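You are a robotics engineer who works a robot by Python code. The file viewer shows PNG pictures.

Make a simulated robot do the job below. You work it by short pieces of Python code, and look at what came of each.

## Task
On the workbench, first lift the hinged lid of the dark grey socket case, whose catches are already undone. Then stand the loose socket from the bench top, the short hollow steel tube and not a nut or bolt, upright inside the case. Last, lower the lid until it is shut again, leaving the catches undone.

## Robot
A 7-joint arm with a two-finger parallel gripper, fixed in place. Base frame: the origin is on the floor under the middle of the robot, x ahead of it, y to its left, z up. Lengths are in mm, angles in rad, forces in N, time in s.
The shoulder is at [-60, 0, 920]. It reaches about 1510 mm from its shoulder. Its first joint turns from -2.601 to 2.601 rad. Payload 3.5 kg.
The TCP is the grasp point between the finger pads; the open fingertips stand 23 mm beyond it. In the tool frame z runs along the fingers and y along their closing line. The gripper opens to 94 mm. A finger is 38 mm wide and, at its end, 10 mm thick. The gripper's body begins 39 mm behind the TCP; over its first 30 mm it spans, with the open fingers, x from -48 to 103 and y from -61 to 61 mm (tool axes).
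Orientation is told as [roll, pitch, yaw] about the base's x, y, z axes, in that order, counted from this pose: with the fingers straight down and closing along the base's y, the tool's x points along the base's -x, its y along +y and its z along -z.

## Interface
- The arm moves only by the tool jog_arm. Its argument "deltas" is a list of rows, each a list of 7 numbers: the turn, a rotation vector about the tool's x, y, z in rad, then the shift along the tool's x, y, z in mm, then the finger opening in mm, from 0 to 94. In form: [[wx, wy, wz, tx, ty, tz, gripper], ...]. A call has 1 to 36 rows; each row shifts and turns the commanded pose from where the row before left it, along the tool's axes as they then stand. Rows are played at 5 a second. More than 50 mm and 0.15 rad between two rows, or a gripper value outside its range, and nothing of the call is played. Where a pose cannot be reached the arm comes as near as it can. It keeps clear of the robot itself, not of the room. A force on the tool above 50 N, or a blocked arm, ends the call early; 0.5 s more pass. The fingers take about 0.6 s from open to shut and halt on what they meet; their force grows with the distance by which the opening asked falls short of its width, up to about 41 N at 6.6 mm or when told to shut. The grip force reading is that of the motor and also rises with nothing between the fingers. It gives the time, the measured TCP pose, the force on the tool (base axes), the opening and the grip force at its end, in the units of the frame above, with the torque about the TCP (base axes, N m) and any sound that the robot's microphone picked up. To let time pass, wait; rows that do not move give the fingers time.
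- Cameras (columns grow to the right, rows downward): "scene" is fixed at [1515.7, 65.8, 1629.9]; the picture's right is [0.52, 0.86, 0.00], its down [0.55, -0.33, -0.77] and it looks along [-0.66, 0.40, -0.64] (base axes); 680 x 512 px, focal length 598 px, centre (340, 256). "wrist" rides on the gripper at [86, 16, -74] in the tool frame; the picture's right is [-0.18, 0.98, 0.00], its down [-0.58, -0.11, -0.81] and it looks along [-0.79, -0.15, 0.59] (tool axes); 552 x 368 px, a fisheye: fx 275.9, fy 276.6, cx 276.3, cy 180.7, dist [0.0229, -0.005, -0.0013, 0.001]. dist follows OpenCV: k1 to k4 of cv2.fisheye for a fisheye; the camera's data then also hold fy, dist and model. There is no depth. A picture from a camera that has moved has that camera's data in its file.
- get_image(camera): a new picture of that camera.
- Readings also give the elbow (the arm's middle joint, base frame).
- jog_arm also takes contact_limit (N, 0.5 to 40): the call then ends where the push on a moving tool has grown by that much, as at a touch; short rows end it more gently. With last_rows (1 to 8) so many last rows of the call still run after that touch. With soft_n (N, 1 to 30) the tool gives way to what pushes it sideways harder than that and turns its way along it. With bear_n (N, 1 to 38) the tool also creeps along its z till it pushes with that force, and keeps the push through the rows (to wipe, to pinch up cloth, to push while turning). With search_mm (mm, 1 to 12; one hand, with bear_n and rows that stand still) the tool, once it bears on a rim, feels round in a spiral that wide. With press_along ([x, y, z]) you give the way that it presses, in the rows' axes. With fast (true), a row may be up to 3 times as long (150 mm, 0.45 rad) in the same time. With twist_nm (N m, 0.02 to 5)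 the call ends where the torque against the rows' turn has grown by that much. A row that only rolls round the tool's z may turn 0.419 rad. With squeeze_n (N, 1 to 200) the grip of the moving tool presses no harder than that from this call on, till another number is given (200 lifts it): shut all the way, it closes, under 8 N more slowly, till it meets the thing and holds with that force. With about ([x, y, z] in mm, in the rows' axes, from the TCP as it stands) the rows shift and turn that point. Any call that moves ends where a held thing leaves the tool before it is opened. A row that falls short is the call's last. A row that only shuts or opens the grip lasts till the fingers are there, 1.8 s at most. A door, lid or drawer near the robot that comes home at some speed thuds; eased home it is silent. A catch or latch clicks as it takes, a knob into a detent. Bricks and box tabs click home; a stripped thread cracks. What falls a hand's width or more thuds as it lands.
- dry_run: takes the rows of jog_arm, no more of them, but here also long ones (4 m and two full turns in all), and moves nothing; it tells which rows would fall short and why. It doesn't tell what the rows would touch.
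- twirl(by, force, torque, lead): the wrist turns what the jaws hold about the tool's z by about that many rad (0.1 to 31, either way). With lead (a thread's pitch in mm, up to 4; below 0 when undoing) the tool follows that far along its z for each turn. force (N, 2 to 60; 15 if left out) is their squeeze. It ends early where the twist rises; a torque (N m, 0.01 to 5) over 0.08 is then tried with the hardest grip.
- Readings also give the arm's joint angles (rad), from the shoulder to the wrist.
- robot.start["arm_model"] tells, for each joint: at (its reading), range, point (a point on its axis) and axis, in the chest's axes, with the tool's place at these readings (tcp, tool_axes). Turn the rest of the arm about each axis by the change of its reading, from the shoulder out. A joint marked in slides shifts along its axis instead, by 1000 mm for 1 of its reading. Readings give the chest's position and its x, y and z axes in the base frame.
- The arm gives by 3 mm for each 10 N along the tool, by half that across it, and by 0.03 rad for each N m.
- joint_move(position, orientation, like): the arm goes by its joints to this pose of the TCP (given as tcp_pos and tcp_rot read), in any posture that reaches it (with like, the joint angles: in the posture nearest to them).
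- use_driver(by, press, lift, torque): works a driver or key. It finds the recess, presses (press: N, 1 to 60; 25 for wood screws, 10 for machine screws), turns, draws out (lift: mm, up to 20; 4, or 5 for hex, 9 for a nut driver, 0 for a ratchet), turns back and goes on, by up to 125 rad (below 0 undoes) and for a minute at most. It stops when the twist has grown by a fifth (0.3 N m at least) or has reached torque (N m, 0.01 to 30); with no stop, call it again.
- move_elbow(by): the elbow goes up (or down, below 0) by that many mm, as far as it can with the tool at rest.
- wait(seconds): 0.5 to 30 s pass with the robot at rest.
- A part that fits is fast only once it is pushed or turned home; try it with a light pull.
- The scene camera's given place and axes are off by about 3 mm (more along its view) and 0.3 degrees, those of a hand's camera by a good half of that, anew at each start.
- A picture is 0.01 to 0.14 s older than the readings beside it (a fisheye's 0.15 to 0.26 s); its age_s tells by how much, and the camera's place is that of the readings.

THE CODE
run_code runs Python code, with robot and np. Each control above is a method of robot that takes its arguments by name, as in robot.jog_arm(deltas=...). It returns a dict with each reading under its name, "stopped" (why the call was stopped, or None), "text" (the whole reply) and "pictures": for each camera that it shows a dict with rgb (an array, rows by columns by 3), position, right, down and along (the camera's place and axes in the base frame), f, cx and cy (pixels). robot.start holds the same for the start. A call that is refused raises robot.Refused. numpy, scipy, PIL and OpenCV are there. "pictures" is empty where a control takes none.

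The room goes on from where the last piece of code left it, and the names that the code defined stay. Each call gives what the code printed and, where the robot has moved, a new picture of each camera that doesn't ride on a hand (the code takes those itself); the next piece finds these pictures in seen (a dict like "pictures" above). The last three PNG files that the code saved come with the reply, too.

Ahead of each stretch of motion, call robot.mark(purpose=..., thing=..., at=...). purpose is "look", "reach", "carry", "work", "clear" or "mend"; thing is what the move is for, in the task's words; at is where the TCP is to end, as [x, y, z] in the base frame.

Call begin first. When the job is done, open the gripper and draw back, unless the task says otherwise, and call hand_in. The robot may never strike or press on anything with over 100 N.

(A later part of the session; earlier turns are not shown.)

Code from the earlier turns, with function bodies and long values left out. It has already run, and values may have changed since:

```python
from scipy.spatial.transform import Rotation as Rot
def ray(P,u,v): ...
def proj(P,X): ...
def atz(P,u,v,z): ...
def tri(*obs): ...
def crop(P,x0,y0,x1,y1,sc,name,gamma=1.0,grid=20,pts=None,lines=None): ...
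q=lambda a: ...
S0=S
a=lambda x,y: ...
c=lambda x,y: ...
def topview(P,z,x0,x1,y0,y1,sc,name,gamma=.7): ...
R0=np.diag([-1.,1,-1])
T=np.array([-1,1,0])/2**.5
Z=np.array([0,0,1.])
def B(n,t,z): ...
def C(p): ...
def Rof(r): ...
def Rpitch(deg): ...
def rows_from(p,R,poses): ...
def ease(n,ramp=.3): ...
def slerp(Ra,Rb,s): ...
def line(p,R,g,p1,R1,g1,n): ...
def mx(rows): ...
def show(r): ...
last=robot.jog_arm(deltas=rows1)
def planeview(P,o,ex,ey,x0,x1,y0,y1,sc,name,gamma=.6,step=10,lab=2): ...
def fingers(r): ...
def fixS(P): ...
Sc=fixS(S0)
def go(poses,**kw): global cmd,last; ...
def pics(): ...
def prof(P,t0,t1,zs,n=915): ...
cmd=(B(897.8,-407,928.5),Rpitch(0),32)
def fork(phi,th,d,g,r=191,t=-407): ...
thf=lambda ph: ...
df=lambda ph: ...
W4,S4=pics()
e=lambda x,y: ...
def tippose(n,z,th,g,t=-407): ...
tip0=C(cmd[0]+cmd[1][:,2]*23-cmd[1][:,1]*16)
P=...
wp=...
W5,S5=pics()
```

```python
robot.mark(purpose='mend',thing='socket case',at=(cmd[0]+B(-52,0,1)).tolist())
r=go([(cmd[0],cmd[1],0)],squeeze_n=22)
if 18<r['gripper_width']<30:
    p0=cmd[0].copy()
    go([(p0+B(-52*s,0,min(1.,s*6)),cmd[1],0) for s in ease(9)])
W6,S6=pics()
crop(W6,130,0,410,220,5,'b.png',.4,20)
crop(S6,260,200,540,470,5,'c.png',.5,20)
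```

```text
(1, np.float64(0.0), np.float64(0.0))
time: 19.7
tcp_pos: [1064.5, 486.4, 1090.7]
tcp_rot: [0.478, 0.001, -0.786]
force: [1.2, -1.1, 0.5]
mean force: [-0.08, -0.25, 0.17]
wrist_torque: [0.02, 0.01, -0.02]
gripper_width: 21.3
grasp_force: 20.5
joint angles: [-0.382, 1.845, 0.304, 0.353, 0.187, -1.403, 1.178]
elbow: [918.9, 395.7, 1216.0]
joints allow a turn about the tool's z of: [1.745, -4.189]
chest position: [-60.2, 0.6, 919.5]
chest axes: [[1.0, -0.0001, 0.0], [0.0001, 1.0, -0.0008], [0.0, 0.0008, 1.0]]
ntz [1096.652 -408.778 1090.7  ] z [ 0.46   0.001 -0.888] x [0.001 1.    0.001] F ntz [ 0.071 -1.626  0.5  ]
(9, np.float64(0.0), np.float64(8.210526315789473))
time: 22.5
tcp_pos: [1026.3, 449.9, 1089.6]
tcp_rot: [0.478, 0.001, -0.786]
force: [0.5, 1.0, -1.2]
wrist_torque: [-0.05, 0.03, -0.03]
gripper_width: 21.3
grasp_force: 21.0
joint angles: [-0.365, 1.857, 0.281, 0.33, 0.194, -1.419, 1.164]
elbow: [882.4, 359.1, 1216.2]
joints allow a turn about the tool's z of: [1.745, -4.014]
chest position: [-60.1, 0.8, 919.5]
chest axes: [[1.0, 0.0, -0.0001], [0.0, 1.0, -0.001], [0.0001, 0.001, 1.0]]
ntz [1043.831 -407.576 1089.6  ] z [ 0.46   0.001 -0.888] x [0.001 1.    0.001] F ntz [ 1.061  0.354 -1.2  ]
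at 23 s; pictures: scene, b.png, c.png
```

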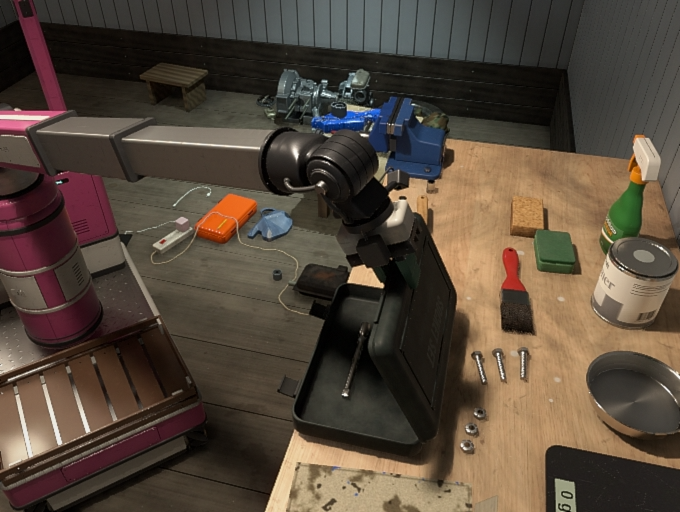

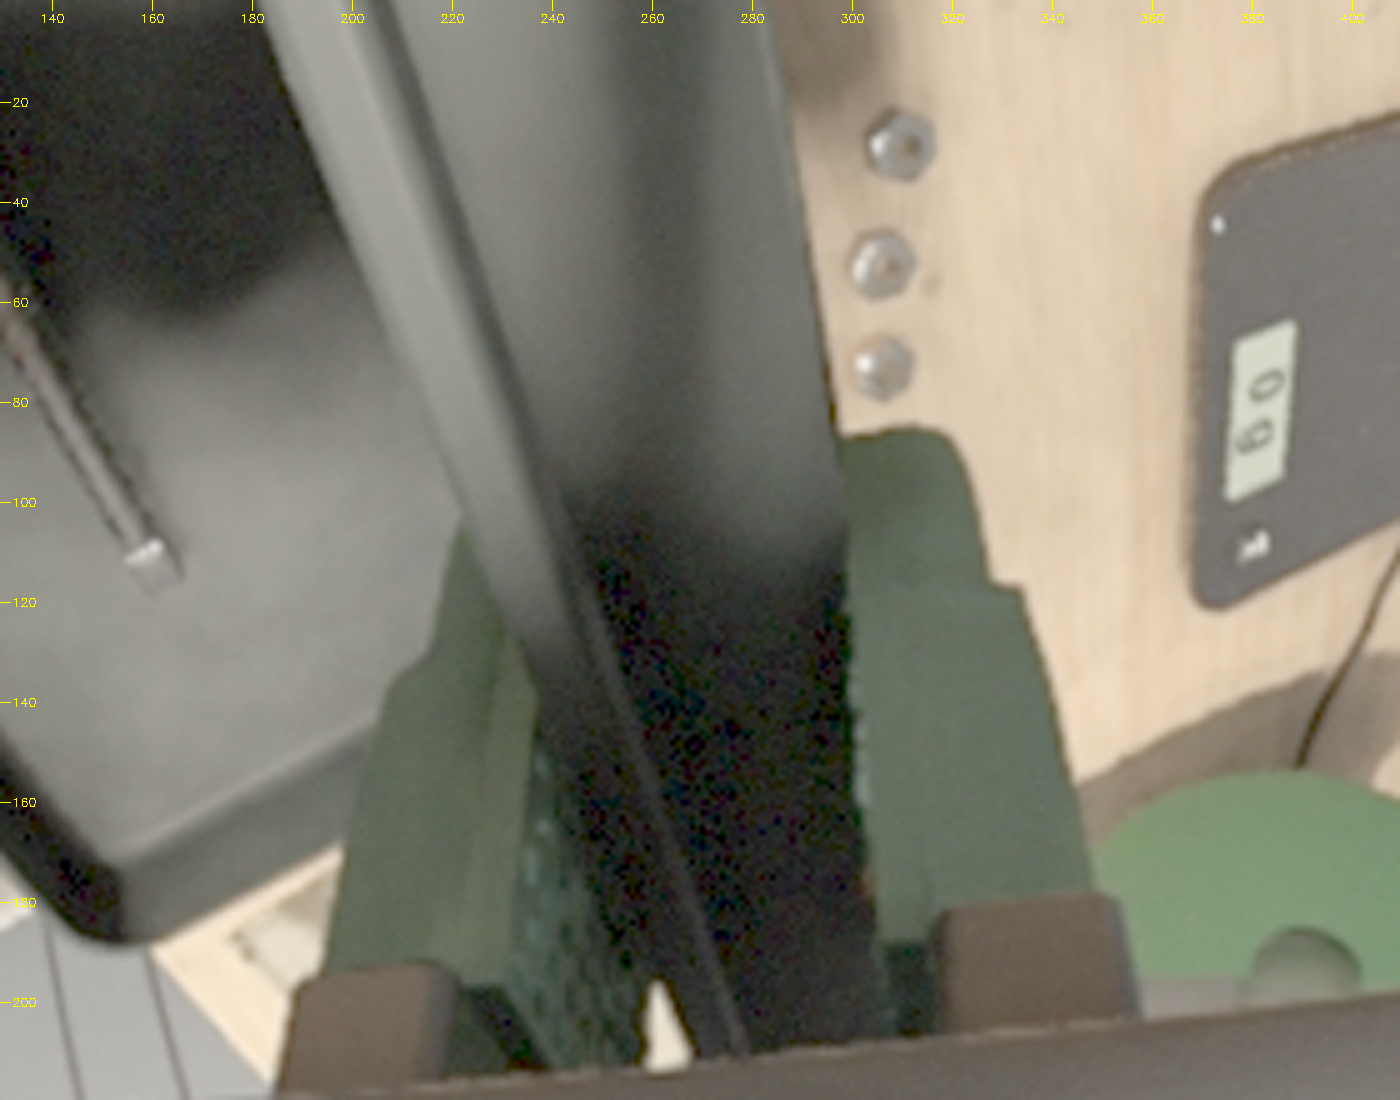

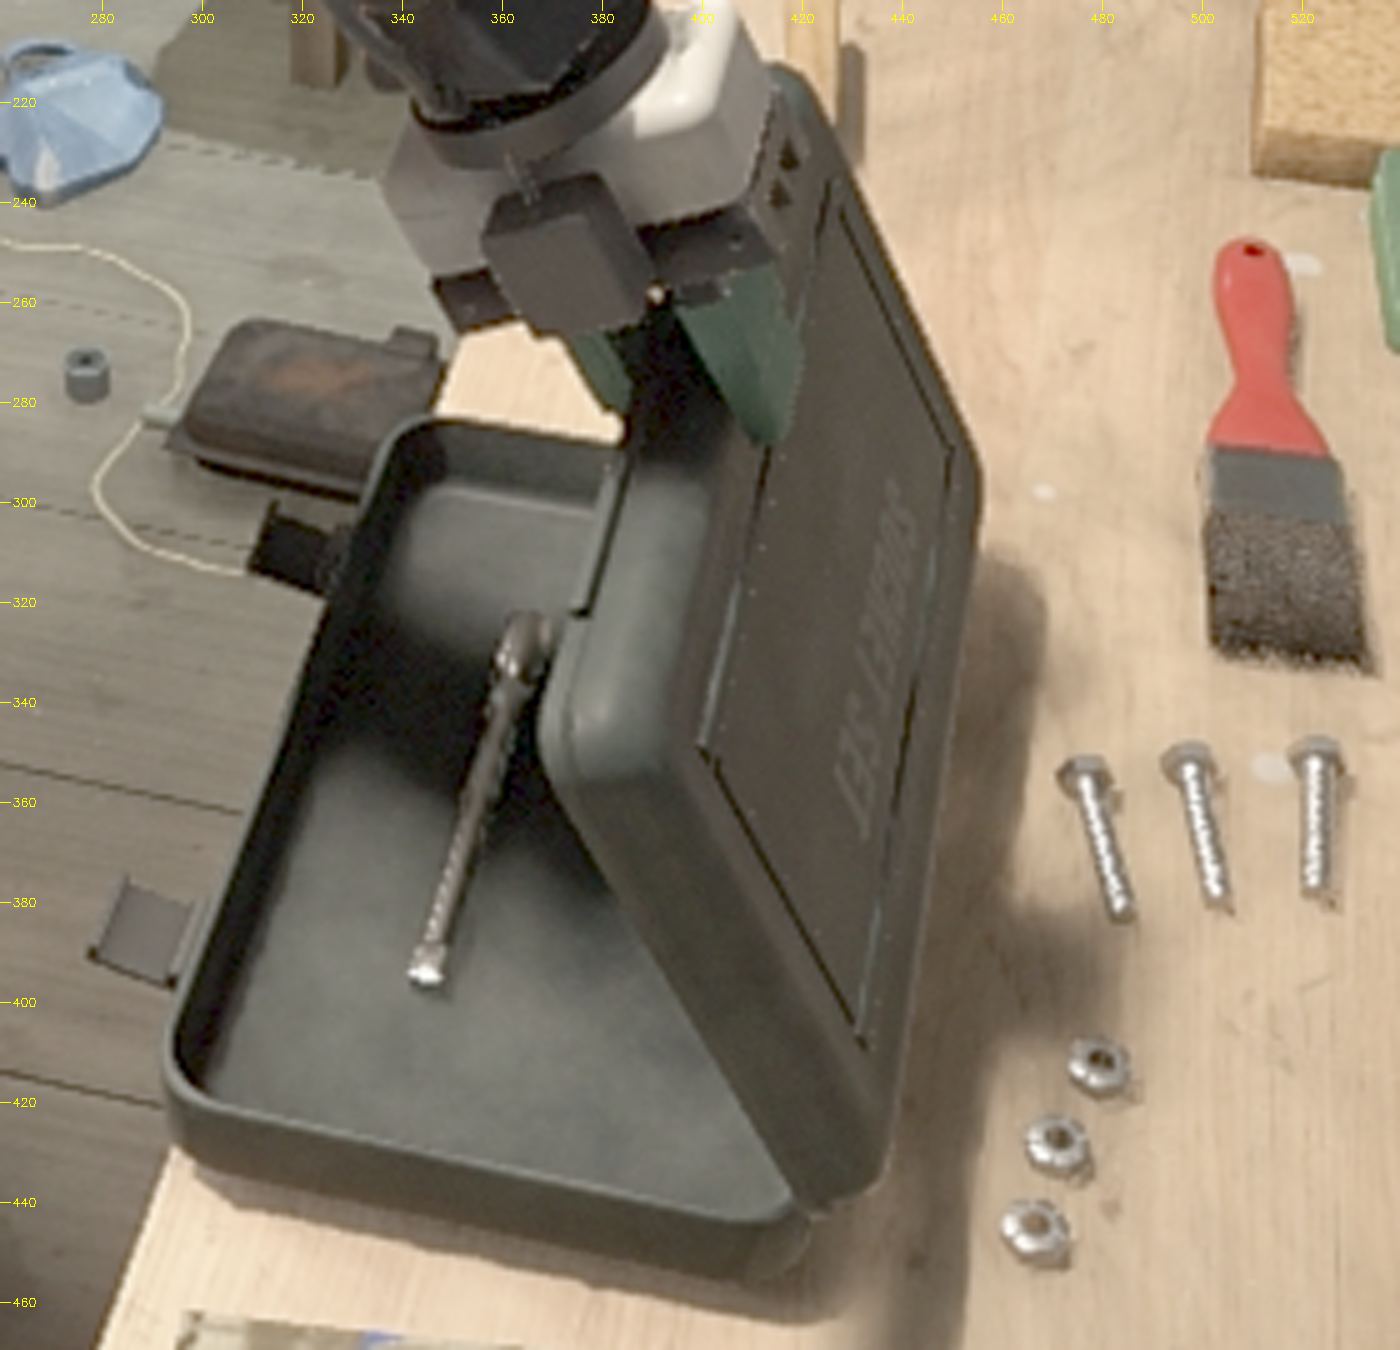

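```python
Hn,Hz=1117,918
def about_hinge(pose,deg,dz=0,g=None):
    Q=Rot.from_rotvec(T*np.radians(deg)).as_matrix();H=B(Hn,0,Hz)
    return (H+Q@(pose[0]-H)+dz*Z,Q@pose[1],pose[2] if g is None else g)
def lidpt(phi,r,h,t=-407):
    f=np.radians(phi);return B(Hn-r*np.cos(f)+h*np.sin(f),t,Hz+r*np.sin(f)+h*np.cos(f))
def rear(phi,th,g,d=23):
    R=Rpitch(th);return (lidpt(phi,186,23)-R[:,1]*g/2-R[:,2]*(23-d),R,g)
c0=cmd
P=[about_hinge(c0,27.5*s,-.8*s) for s in ease(9)]
print(C(P[-1][0]),C(P[-1][1][:,2]),C(rear(90,90,23)[0]))
P2=[(P[-1][0],P[-1][1],28)]+[rear(90.8+14.2*s,90-5*s,28+42*min(1,s*1.2)) for s in ease(7)]
print(robot.dry_run(deltas=rows_from(cmd[0],cmd[1],P+P2))['text'])
robot.mark(purpose='work',thing='lid of the socket case',at=P2[-1][0].tolist())
go(P+P2)
W7,S7=pics()
crop(W7,0,0,552,368,3,'b.png',.5,50)
crop(S7,260,200,540,470,5,'c.png',.5,20)
```

```text
[1133.513 -407.    1103.752] [-0. -0. -1.] [1128.5 -407.  1104. ]
every row is in reach
(17, np.float64(0.07578403331028015), np.float64(14.180489278812718))
time: 26.6
tcp_pos: [1102.3, 526.4, 1089.0]
tcp_rot: [0.085, -0.004, -0.784]
force: [-0.7, 1.0, 0.4]
wrist_torque: [-0.01, -0.01, -0.03]
gripper_width: 68.5
grasp_force: 0.0
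joint angles: [-0.421, 1.836, 0.36, 0.407, 0.03, -1.754, 1.211]
elbow: [1003.0, 476.8, 1234.1]
joints allow a turn about the tool's z of: [1.745, -4.189]
chest position: [-60.2, 0.9, 919.5]
chest axes: [[1.0, 0.0, 0.0], [0.0, 1.0, -0.0011], [0.0, 0.0011, 1.0]]
ntz [1151.665 -407.223 1089.   ] z [ 0.085 -0.004 -0.996] x [-0.001  1.    -0.004] F ntz [0.212 1.202 0.4  ]
at 27 s; pictures: scene, b.png, c.png
```

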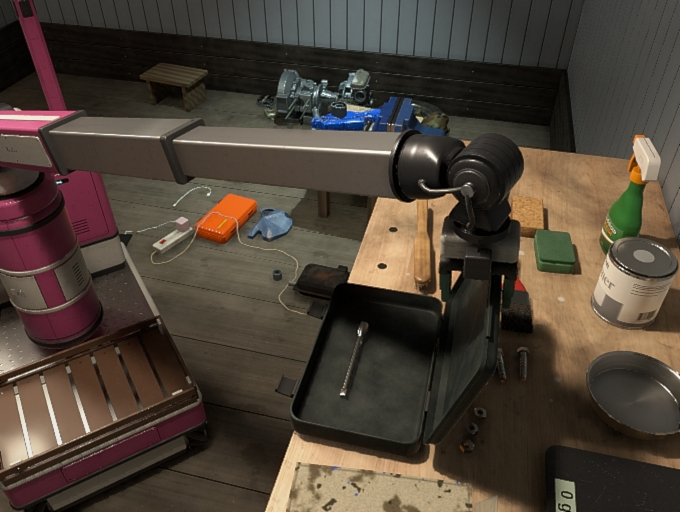

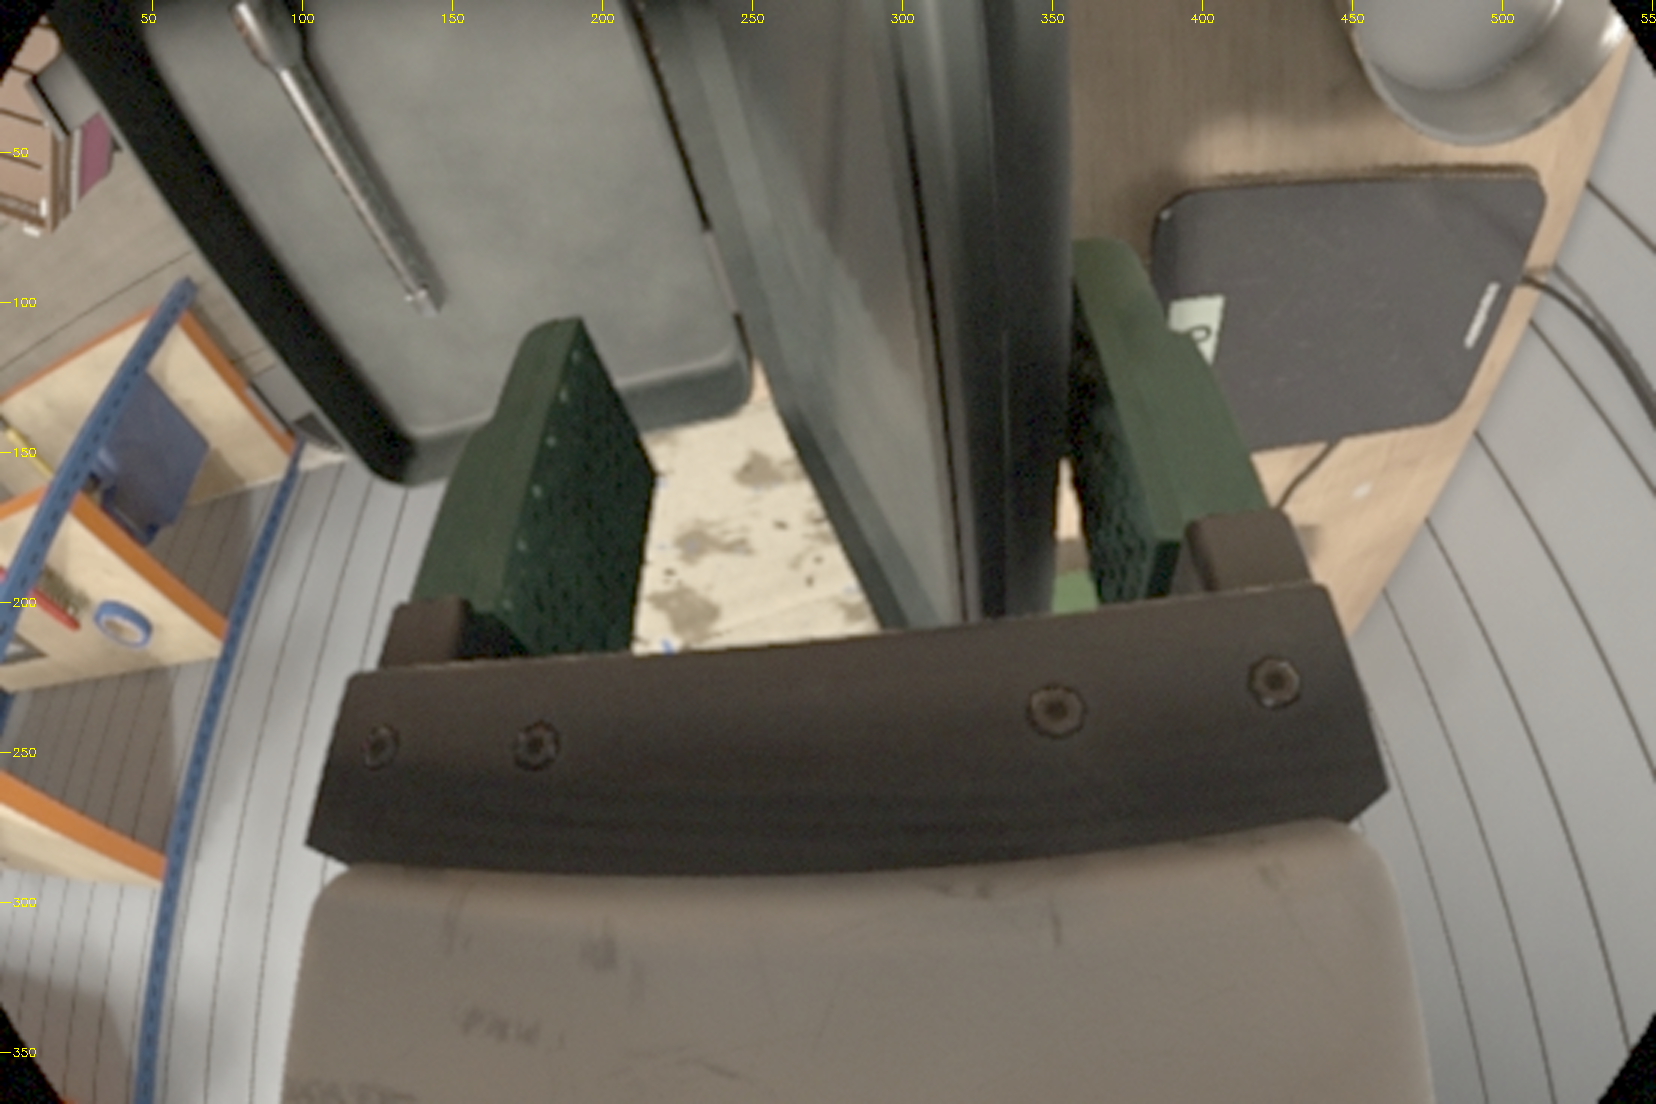

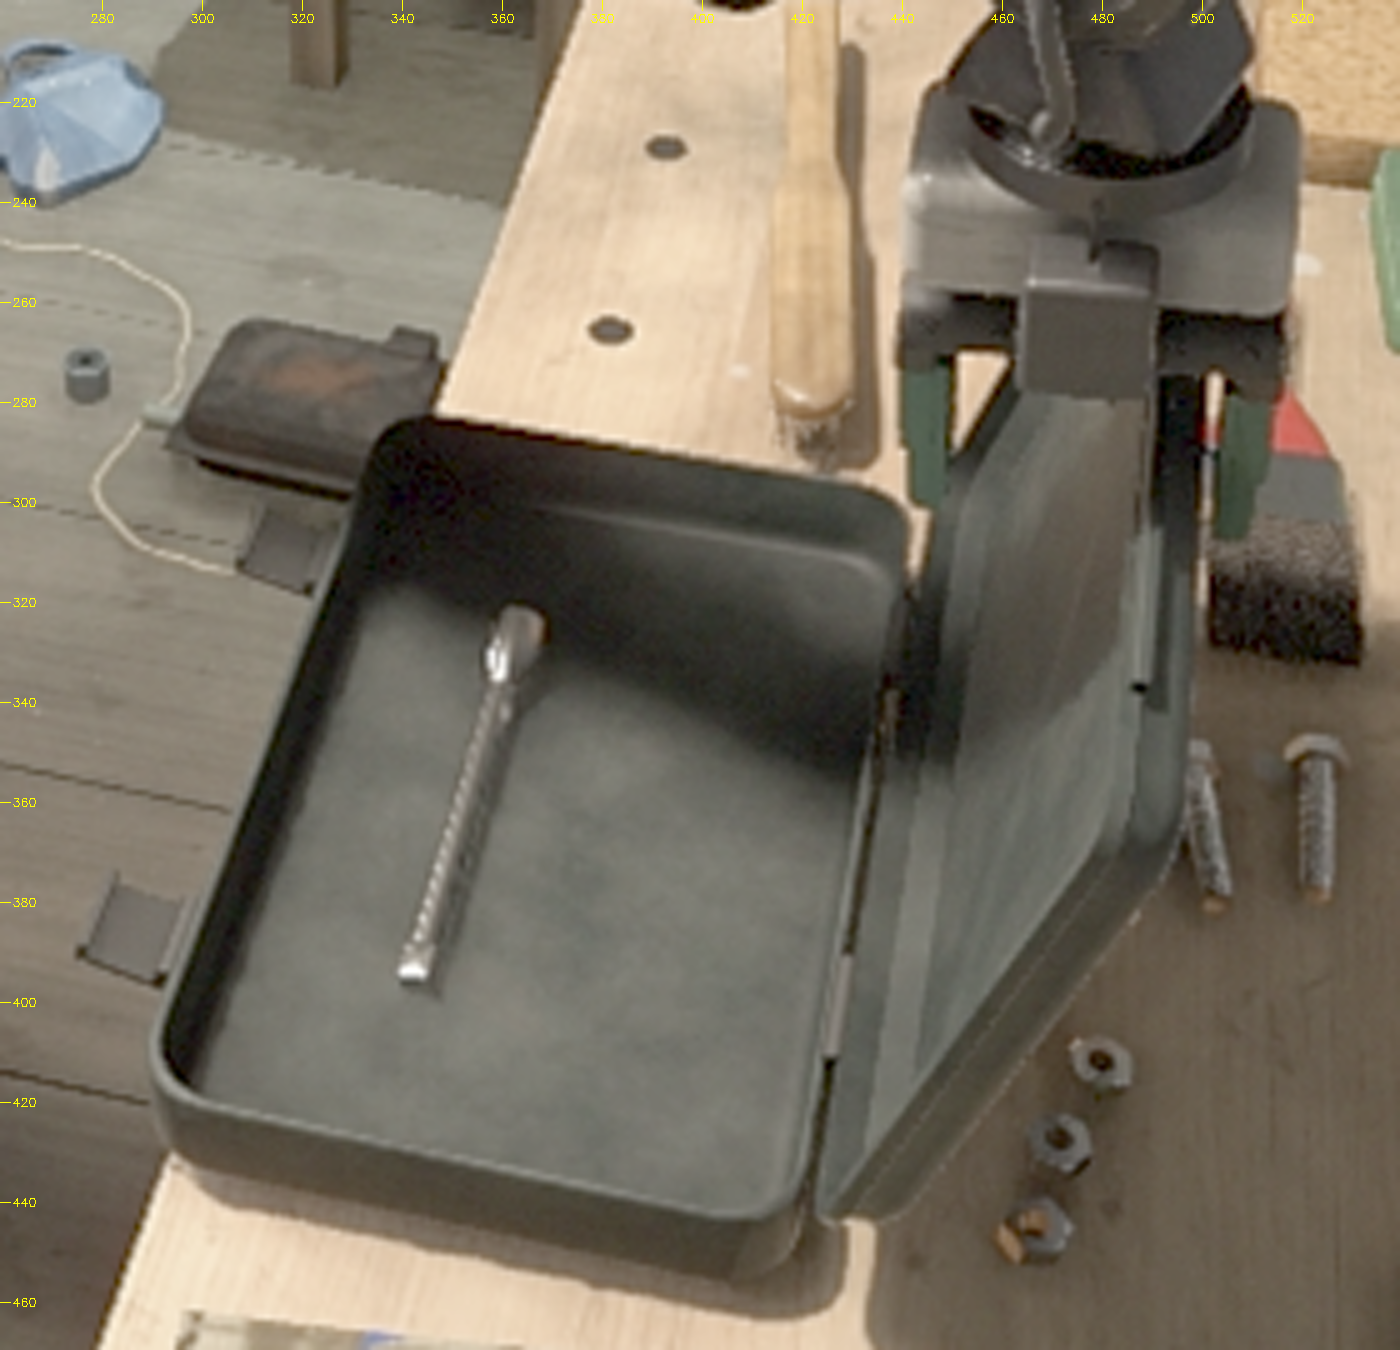

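```python
P=[rear(105+8*s,85-5*s,70,23-6*s) for s in ease(5)]
print(robot.dry_run(deltas=rows_from(cmd[0],cmd[1],P))['text'])
robot.mark(purpose='work',thing='lid of the socket case',at=P[-1][0].tolist())
go(P)
W8,S8=pics()
crop(W8,0,0,552,368,2,'b.png',.5,50)
crop(S8,260,200,540,470,5,'c.png',.5,20)
crop(S0,350,80,470,230,9,'a.png',.7,10)
```

```text
every row is in reach
(5, np.float64(0.023799944345377584), np.float64(6.740918074264041))
time: 27.9
tcp_pos: [1117.0, 543.4, 1081.4]
tcp_rot: [0.172, 0.0, -0.784]
force: [0.1, -0.1, -0.2]
wrist_torque: [0.0, -0.01, 0.01]
gripper_width: 68.4
grasp_force: 0.0
joint angles: [-0.424, 1.827, 0.363, 0.408, 0.061, -1.665, 1.218]
elbow: [1010.5, 479.5, 1227.7]
joints allow a turn about the tool's z of: [1.745, -4.189]
chest position: [-60.2, 0.9, 919.5]
chest axes: [[1.0, 0.0, 0.0], [0.0, 1.0, -0.0011], [0.0, 0.0011, 1.0]]
ntz [1174.08  -405.596 1081.4  ] z [ 0.171  0.    -0.985] x [-0.001  1.     0.   ] F ntz [ 0.    -0.141 -0.2  ]
at 28 s; pictures: scene, b.png, c.png, a.png
```

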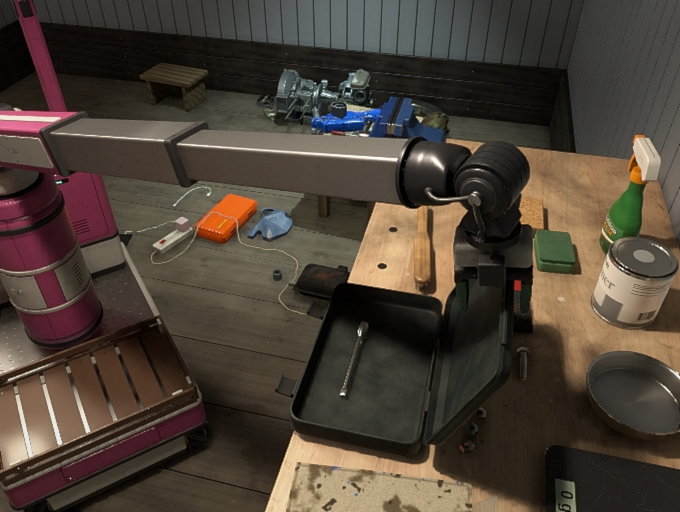

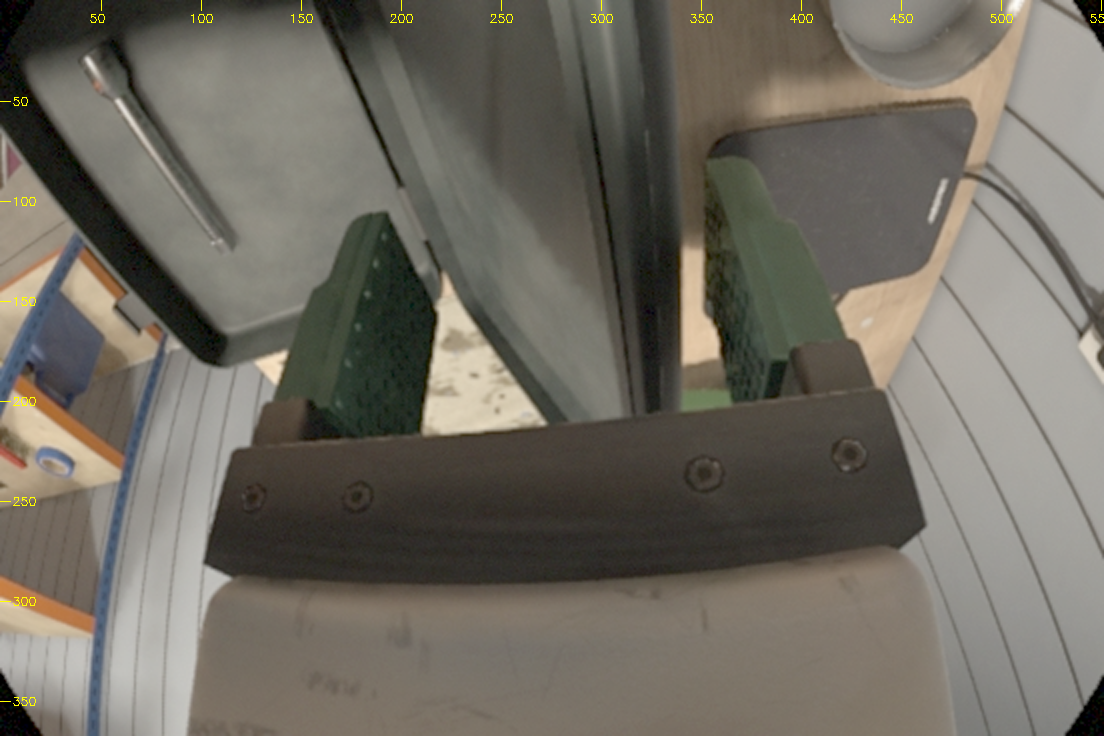

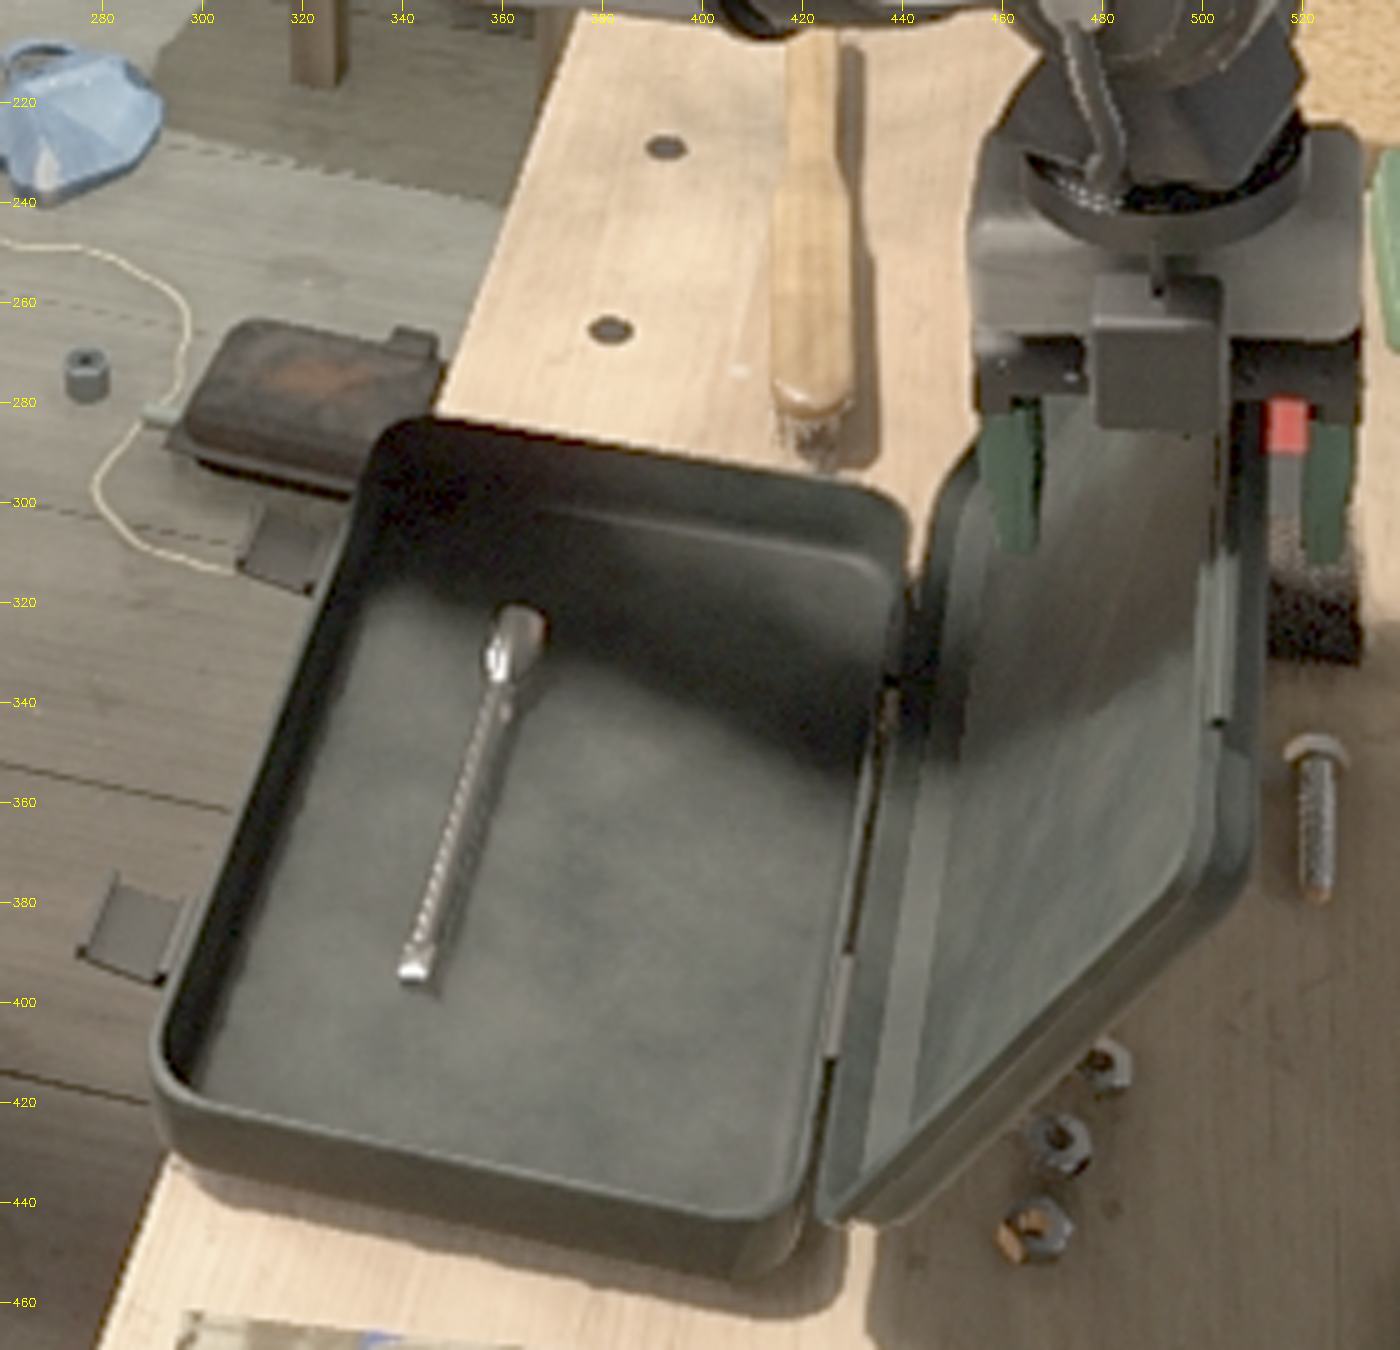

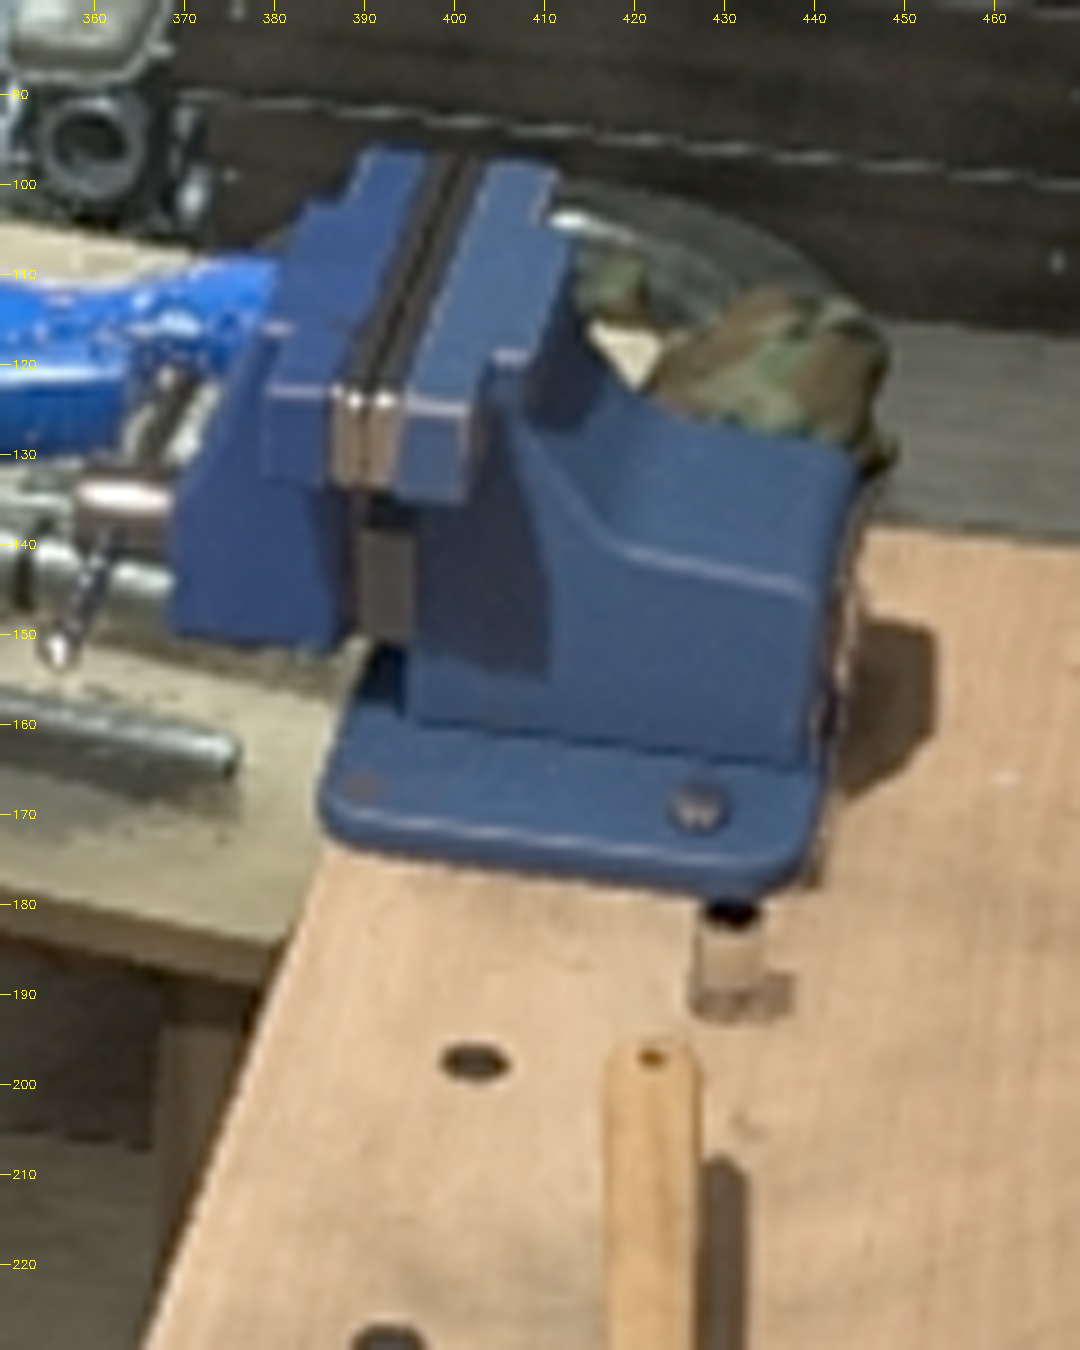

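```python
from scipy.interpolate import PchipInterpolator
Hn,Hz=1113.5,917.5
sk=C(atz(Sc,430.1,190.3,880));print('socket',sk)
def Ryaw(deg): return Rot.from_euler('z',deg,degrees=True).as_matrix()@R0
def path(wps,n,ramp=.25):
    # smooth path through (p,R,g) waypoints, starting at cmd
    W_=[cmd]+wps
    d=np.r_[0,np.cumsum([np.hypot(np.linalg.norm(b[0]-a_[0]),150*Rot.from_matrix(a_[1].T@b[1]).magnitude()) for a_,b in zip(W_[:-1],W_[1:])])]
    Y=np.array([np.r_[C(w_[0]),Rot.from_matrix(cmd[1].T@w_[1]).as_rotvec(),w_[2]] for w_ in W_])
    f=PchipInterpolator(d,Y)
    return [(B(*y[:3]),cmd[1]@Rot.from_rotvec(y[3:6]).as_matrix(),float(np.clip(y[6],0,94))) for y in f(ease(n,ramp)*d[-1])]
P=path([(B(1167,-405,1125),Rpitch(80),70),(B(1150,-350,1158),Rpitch(81),70),(B(1105,-200,1150),slerp(Rpitch(80),Ryaw(-80),.35),60),(B(1050,50,1065),slerp(Rpitch(80),Ryaw(-80),.93),46),(B(sk[0],sk[1],985),Ryaw(-80),46)],21)
print(np.array([C(p_[0]) for p_ in P]))
print(mx(rows_from(cmd[0],cmd[1],P)))
t_=robot.dry_run(deltas=rows_from(cmd[0],cmd[1],P))['text'];print(t_)
if 'every row' in t_:
    robot.mark(purpose='reach',thing='loose socket',at=B(sk[0],sk[1],909).tolist())
    go(P)
    W9,S9=pics()
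    crop(W9,0,0,552,368,3,'b.png',.8,50)
    crop(S9,350,60,500,230,7,'c.png',.7,10)
```

```text
socket [1040.966  121.872  880.   ]
[[1174.724 -406.982 1084.702]
 [1172.755 -406.729 1098.076]
 [1169.066 -405.731 1117.325]
 [1162.948 -397.665 1137.161]
 [1153.533 -362.769 1156.052]
 [1142.092 -324.498 1157.667]
 [1129.873 -285.554 1156.139]
 [1117.731 -245.737 1153.66 ]
 [1106.655 -206.359 1150.551]
 [1096.731 -167.442 1145.911]
 [1086.906 -127.653 1137.881]
 [1077.441  -87.756 1126.83 ]
 [1068.629  -48.56  1113.177]
 [1060.762  -10.875 1097.338]
 [1054.133   24.486 1079.731]
 [1049.009   56.728 1060.481]
 [1045.482   81.797 1037.478]
 [1043.202   99.944 1015.512]
 [1041.857  112.299  998.678]
 [1041.172  119.502  988.417]
 [1040.966  121.872  985.   ]]
(21, np.float64(0.07247556412783879), np.float64(42.46798014497766))
every row is in reach
(21, np.float64(0.07247556412783879), np.float64(42.46798014497766))
time: 33.2
tcp_pos: [648.6, 822.2, 985.9]
tcp_rot: [0.008, 0.001, -1.392]
force: [0.5, 0.1, 0.0]
wrist_torque: [-0.03, 0.0, -0.02]
gripper_width: 46.5
grasp_force: 0.0
joint angles: [-0.859, 1.789, 0.267, 0.302, -0.003, -1.784, 2.251]
elbow: [582.1, 746.0, 1139.7]
joints allow a turn about the tool's z of: [0.698, -5.236]
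chest position: [-60.5, 1.3, 919.5]
chest axes: [[1.0, 0.0, 0.0003], [0.0, 1.0, -0.0015], [-0.0003, 0.0015, 1.0]]
ntz [1040.013  122.754  985.9  ] z [ 0.007 -0.004 -1.   ] x [0.57  0.822 0.001] F ntz [ 0.424 -0.283  0.   ]
at 33 s; pictures: scene, b.png, c.png
```

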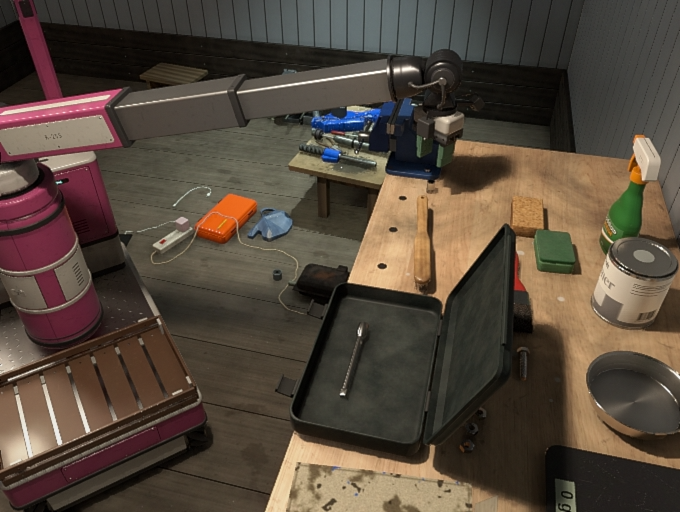

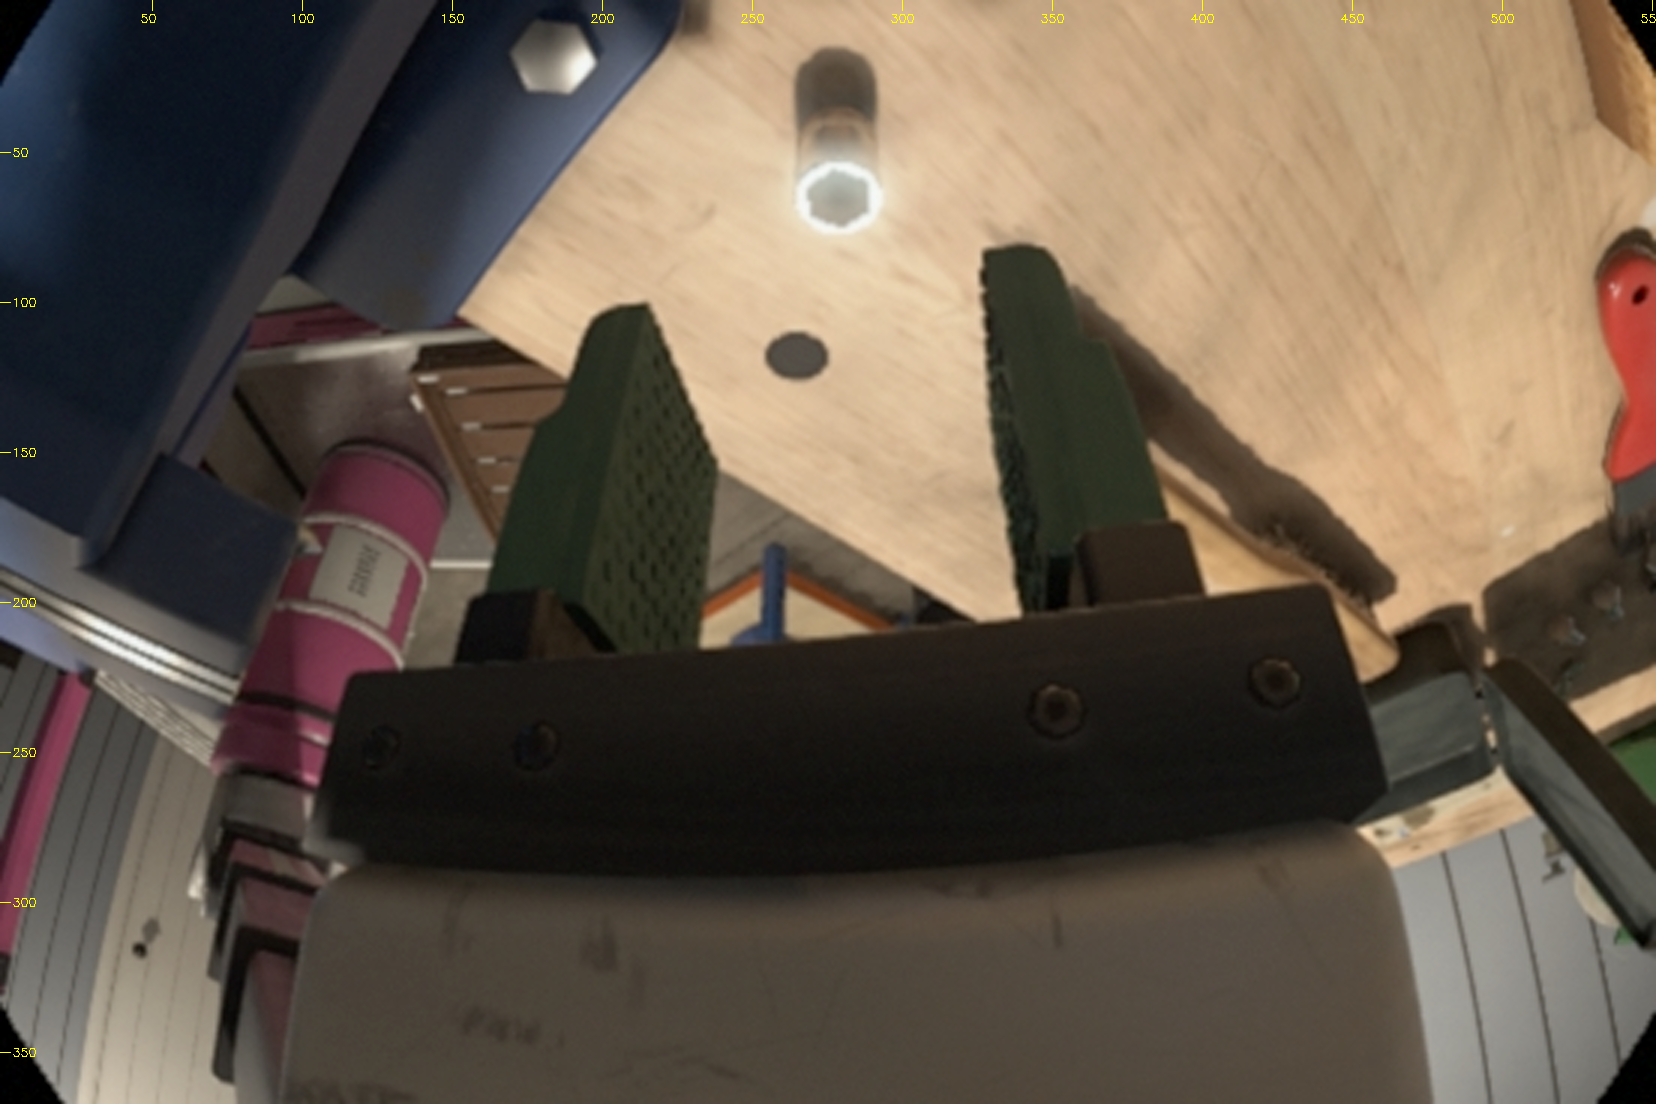

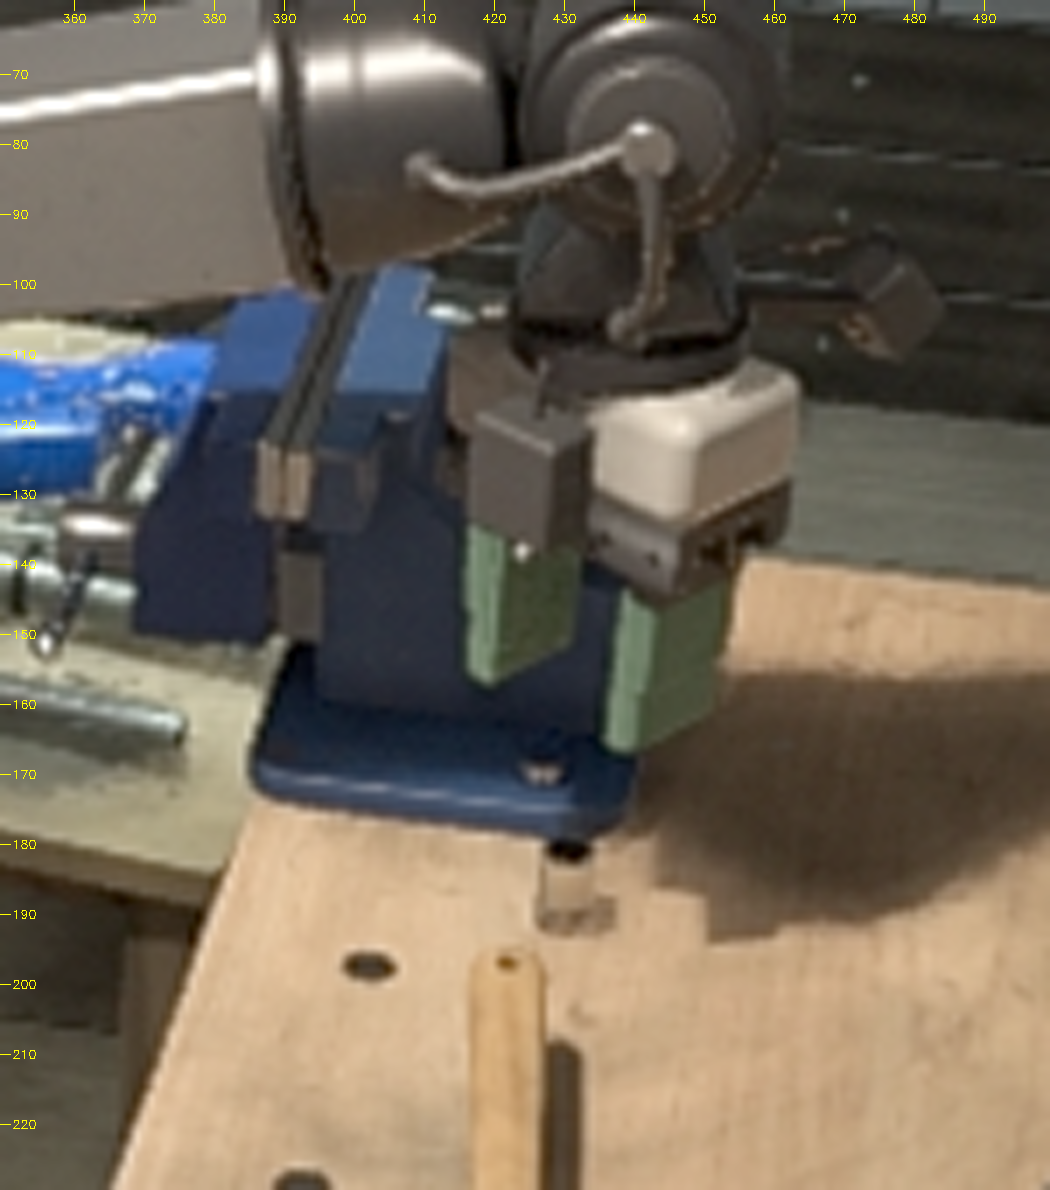

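```python
w3=lambda x,y:(x/3-.5,y/3-.5)
for nm,sp,wp_ in [('top',(430.6,180.8),w3(839,197)),('hole',(402.3,197.6),w3(797,356)),('bolt',(427,168),w3(553,60)),('jaw low',(401.3,135.3),w3(295,522)),('jaw top',(401.8,125),w3(243,648))]:
    X,er=tri((Sc,*sp),(W9,*wp_));print(nm,C(X),er)
for z in(904,906,908,910): print(z,C(atz(W9,*w3(839,197),z)),np.linalg.norm(atz(W9,*w3(798,199),z)-atz(W9,*w3(880,195),z)))
print('foot near',C(atz(W9,*w3(836,108),880)))
print('vice base',C(atz(W9,*w3(640,85),880)),C(atz(W9,*w3(480,290),880)))
print('brush end shadow',C(atz(W9,*w3(1070,290),880)), [C(atz(Sc,422,195,z)) for z in(900,910,920)])
pp=B(sk[0],sk[1],909);Rr=Ryaw(-80)
print([C(pp+Rr@np.array(v)) for v in [(30,-61,-39),(-20,-61,-39),(19,-35,23),(-19,35,23)]])
```

```text
top [1040.336  120.584  905.683] [0.59, 0.59]
hole [984.528  80.762 877.936] [0.11, 0.11]
bolt [1024.014  183.167  899.572] [0.08, 0.08]
jaw low [958.912 181.09  977.029] [0.17, 0.17]
jaw top [ 958.22   181.274 1003.07 ] [0.73, 0.73]
904 [1040.3    119.882  904.   ] 17.175730168273176
906 [1041.095  120.714  906.   ] 16.954107843521303
908 [1041.89   121.545  908.   ] 16.732485518769327
910 [1042.684  122.377  910.   ] 16.510863194017457
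foot near [1047.164  127.219  880.   ]
vice base [1021.95   163.685  880.   ] [945.382 163.475 880.   ]
brush end shadow [1055.751   46.873  880.   ] [array([1028.305,   68.648,  900.   ]), array([1029.538,   53.662,  910.   ]), array([1030.771,   38.675,  920.   ])]
[array([1008.205,  181.434,  948.   ]), array([979.526, 140.477, 948.   ]), array([1023.193,  157.511,  886.   ]), array([1058.738,   86.233,  886.   ])]
at 33 s; pictures: none, as the robot has not moved
```

```python
G=B(1040.5,120.3,908.5)
robot.mark(purpose='reach',thing='loose socket',at=G.tolist())
P=line(*cmd,G,Ryaw(-80),35,8);P=[(p_,R_,max(35,46-4*(i+1))) for i,(p_,R_,g_) in enumerate(P)]
r=go(P)
Wa,Sa=pics()
top=atz(Wa,*proj(Wa,B(1040.3,120.3,905.5))[0],905.5)
crop(Wa,170,60,390,240,6,'a.png',.7,20,pts=proj(Wa,[B(1040.3,120.3,905.5),B(1040.3,120.3,879)]))
if not r['stopped'] and np.linalg.norm(r['force'])<3:
    r=go([(cmd[0],cmd[1],0)],squeeze_n=20);rg=r
Wb,Sb=pics()
crop(Wb,170,60,390,240,6,'b.png',.7,20)
```

```text
(8, np.float64(5.544387910866946e-17), np.float64(13.503098723387271))
time: 35.3
tcp_pos: [651.4, 818.6, 908.0]
tcp_rot: [-0.004, 0.002, -1.393]
force: [-0.2, -0.5, -0.4]
wrist_torque: [0.01, 0.0, -0.05]
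gripper_width: 35.2
grasp_force: 0.0
joint angles: [-0.855, 1.719, 0.26, 0.295, 0.003, -1.717, 2.248]
elbow: [584.5, 740.7, 1065.4]
joints allow a turn about the tool's z of: [0.698, -5.236]
chest position: [-60.4, 1.3, 919.5]
chest axes: [[1.0, 0.0, 0.0003], [0.0, 1.0, -0.0015], [-0.0003, 0.0015, 1.0]]
ntz [1039.447  118.228  908.   ] z [-0.002  0.004 -1.   ] x [0.571 0.821 0.002] F ntz [-0.495 -0.212 -0.4  ]
(1, np.float64(0.0), np.float64(0.0))
time: 36.4
tcp_pos: [650.6, 820.3, 908.1]
tcp_rot: [0.001, -0.003, -1.393]
force: [-0.7, -0.1, 0.6]
mean force: [-0.04, 0.09, -0.08]
wrist_torque: [0.03, -0.02, 0.0]
gripper_width: 17.7
grasp_force: 20.0
joint angles: [-0.855, 1.719, 0.262, 0.295, 0.0, -1.719, 2.248]
elbow: [583.9, 744.2, 1067.0]
joints allow a turn about the tool's z of: [0.698, -5.236]
chest position: [-60.5, 1.3, 919.5]
chest axes: [[1.0, 0.0, 0.0003], [0.0, 1.0, -0.0015], [-0.0003, 0.0015, 1.0]]
ntz [1040.083  119.996  908.1  ] z [-0.001 -0.003 -1.   ] x [ 0.571  0.821 -0.003] F ntz [-0.566  0.424  0.6  ]
at 36 s; pictures: scene, a.png, b.png
```

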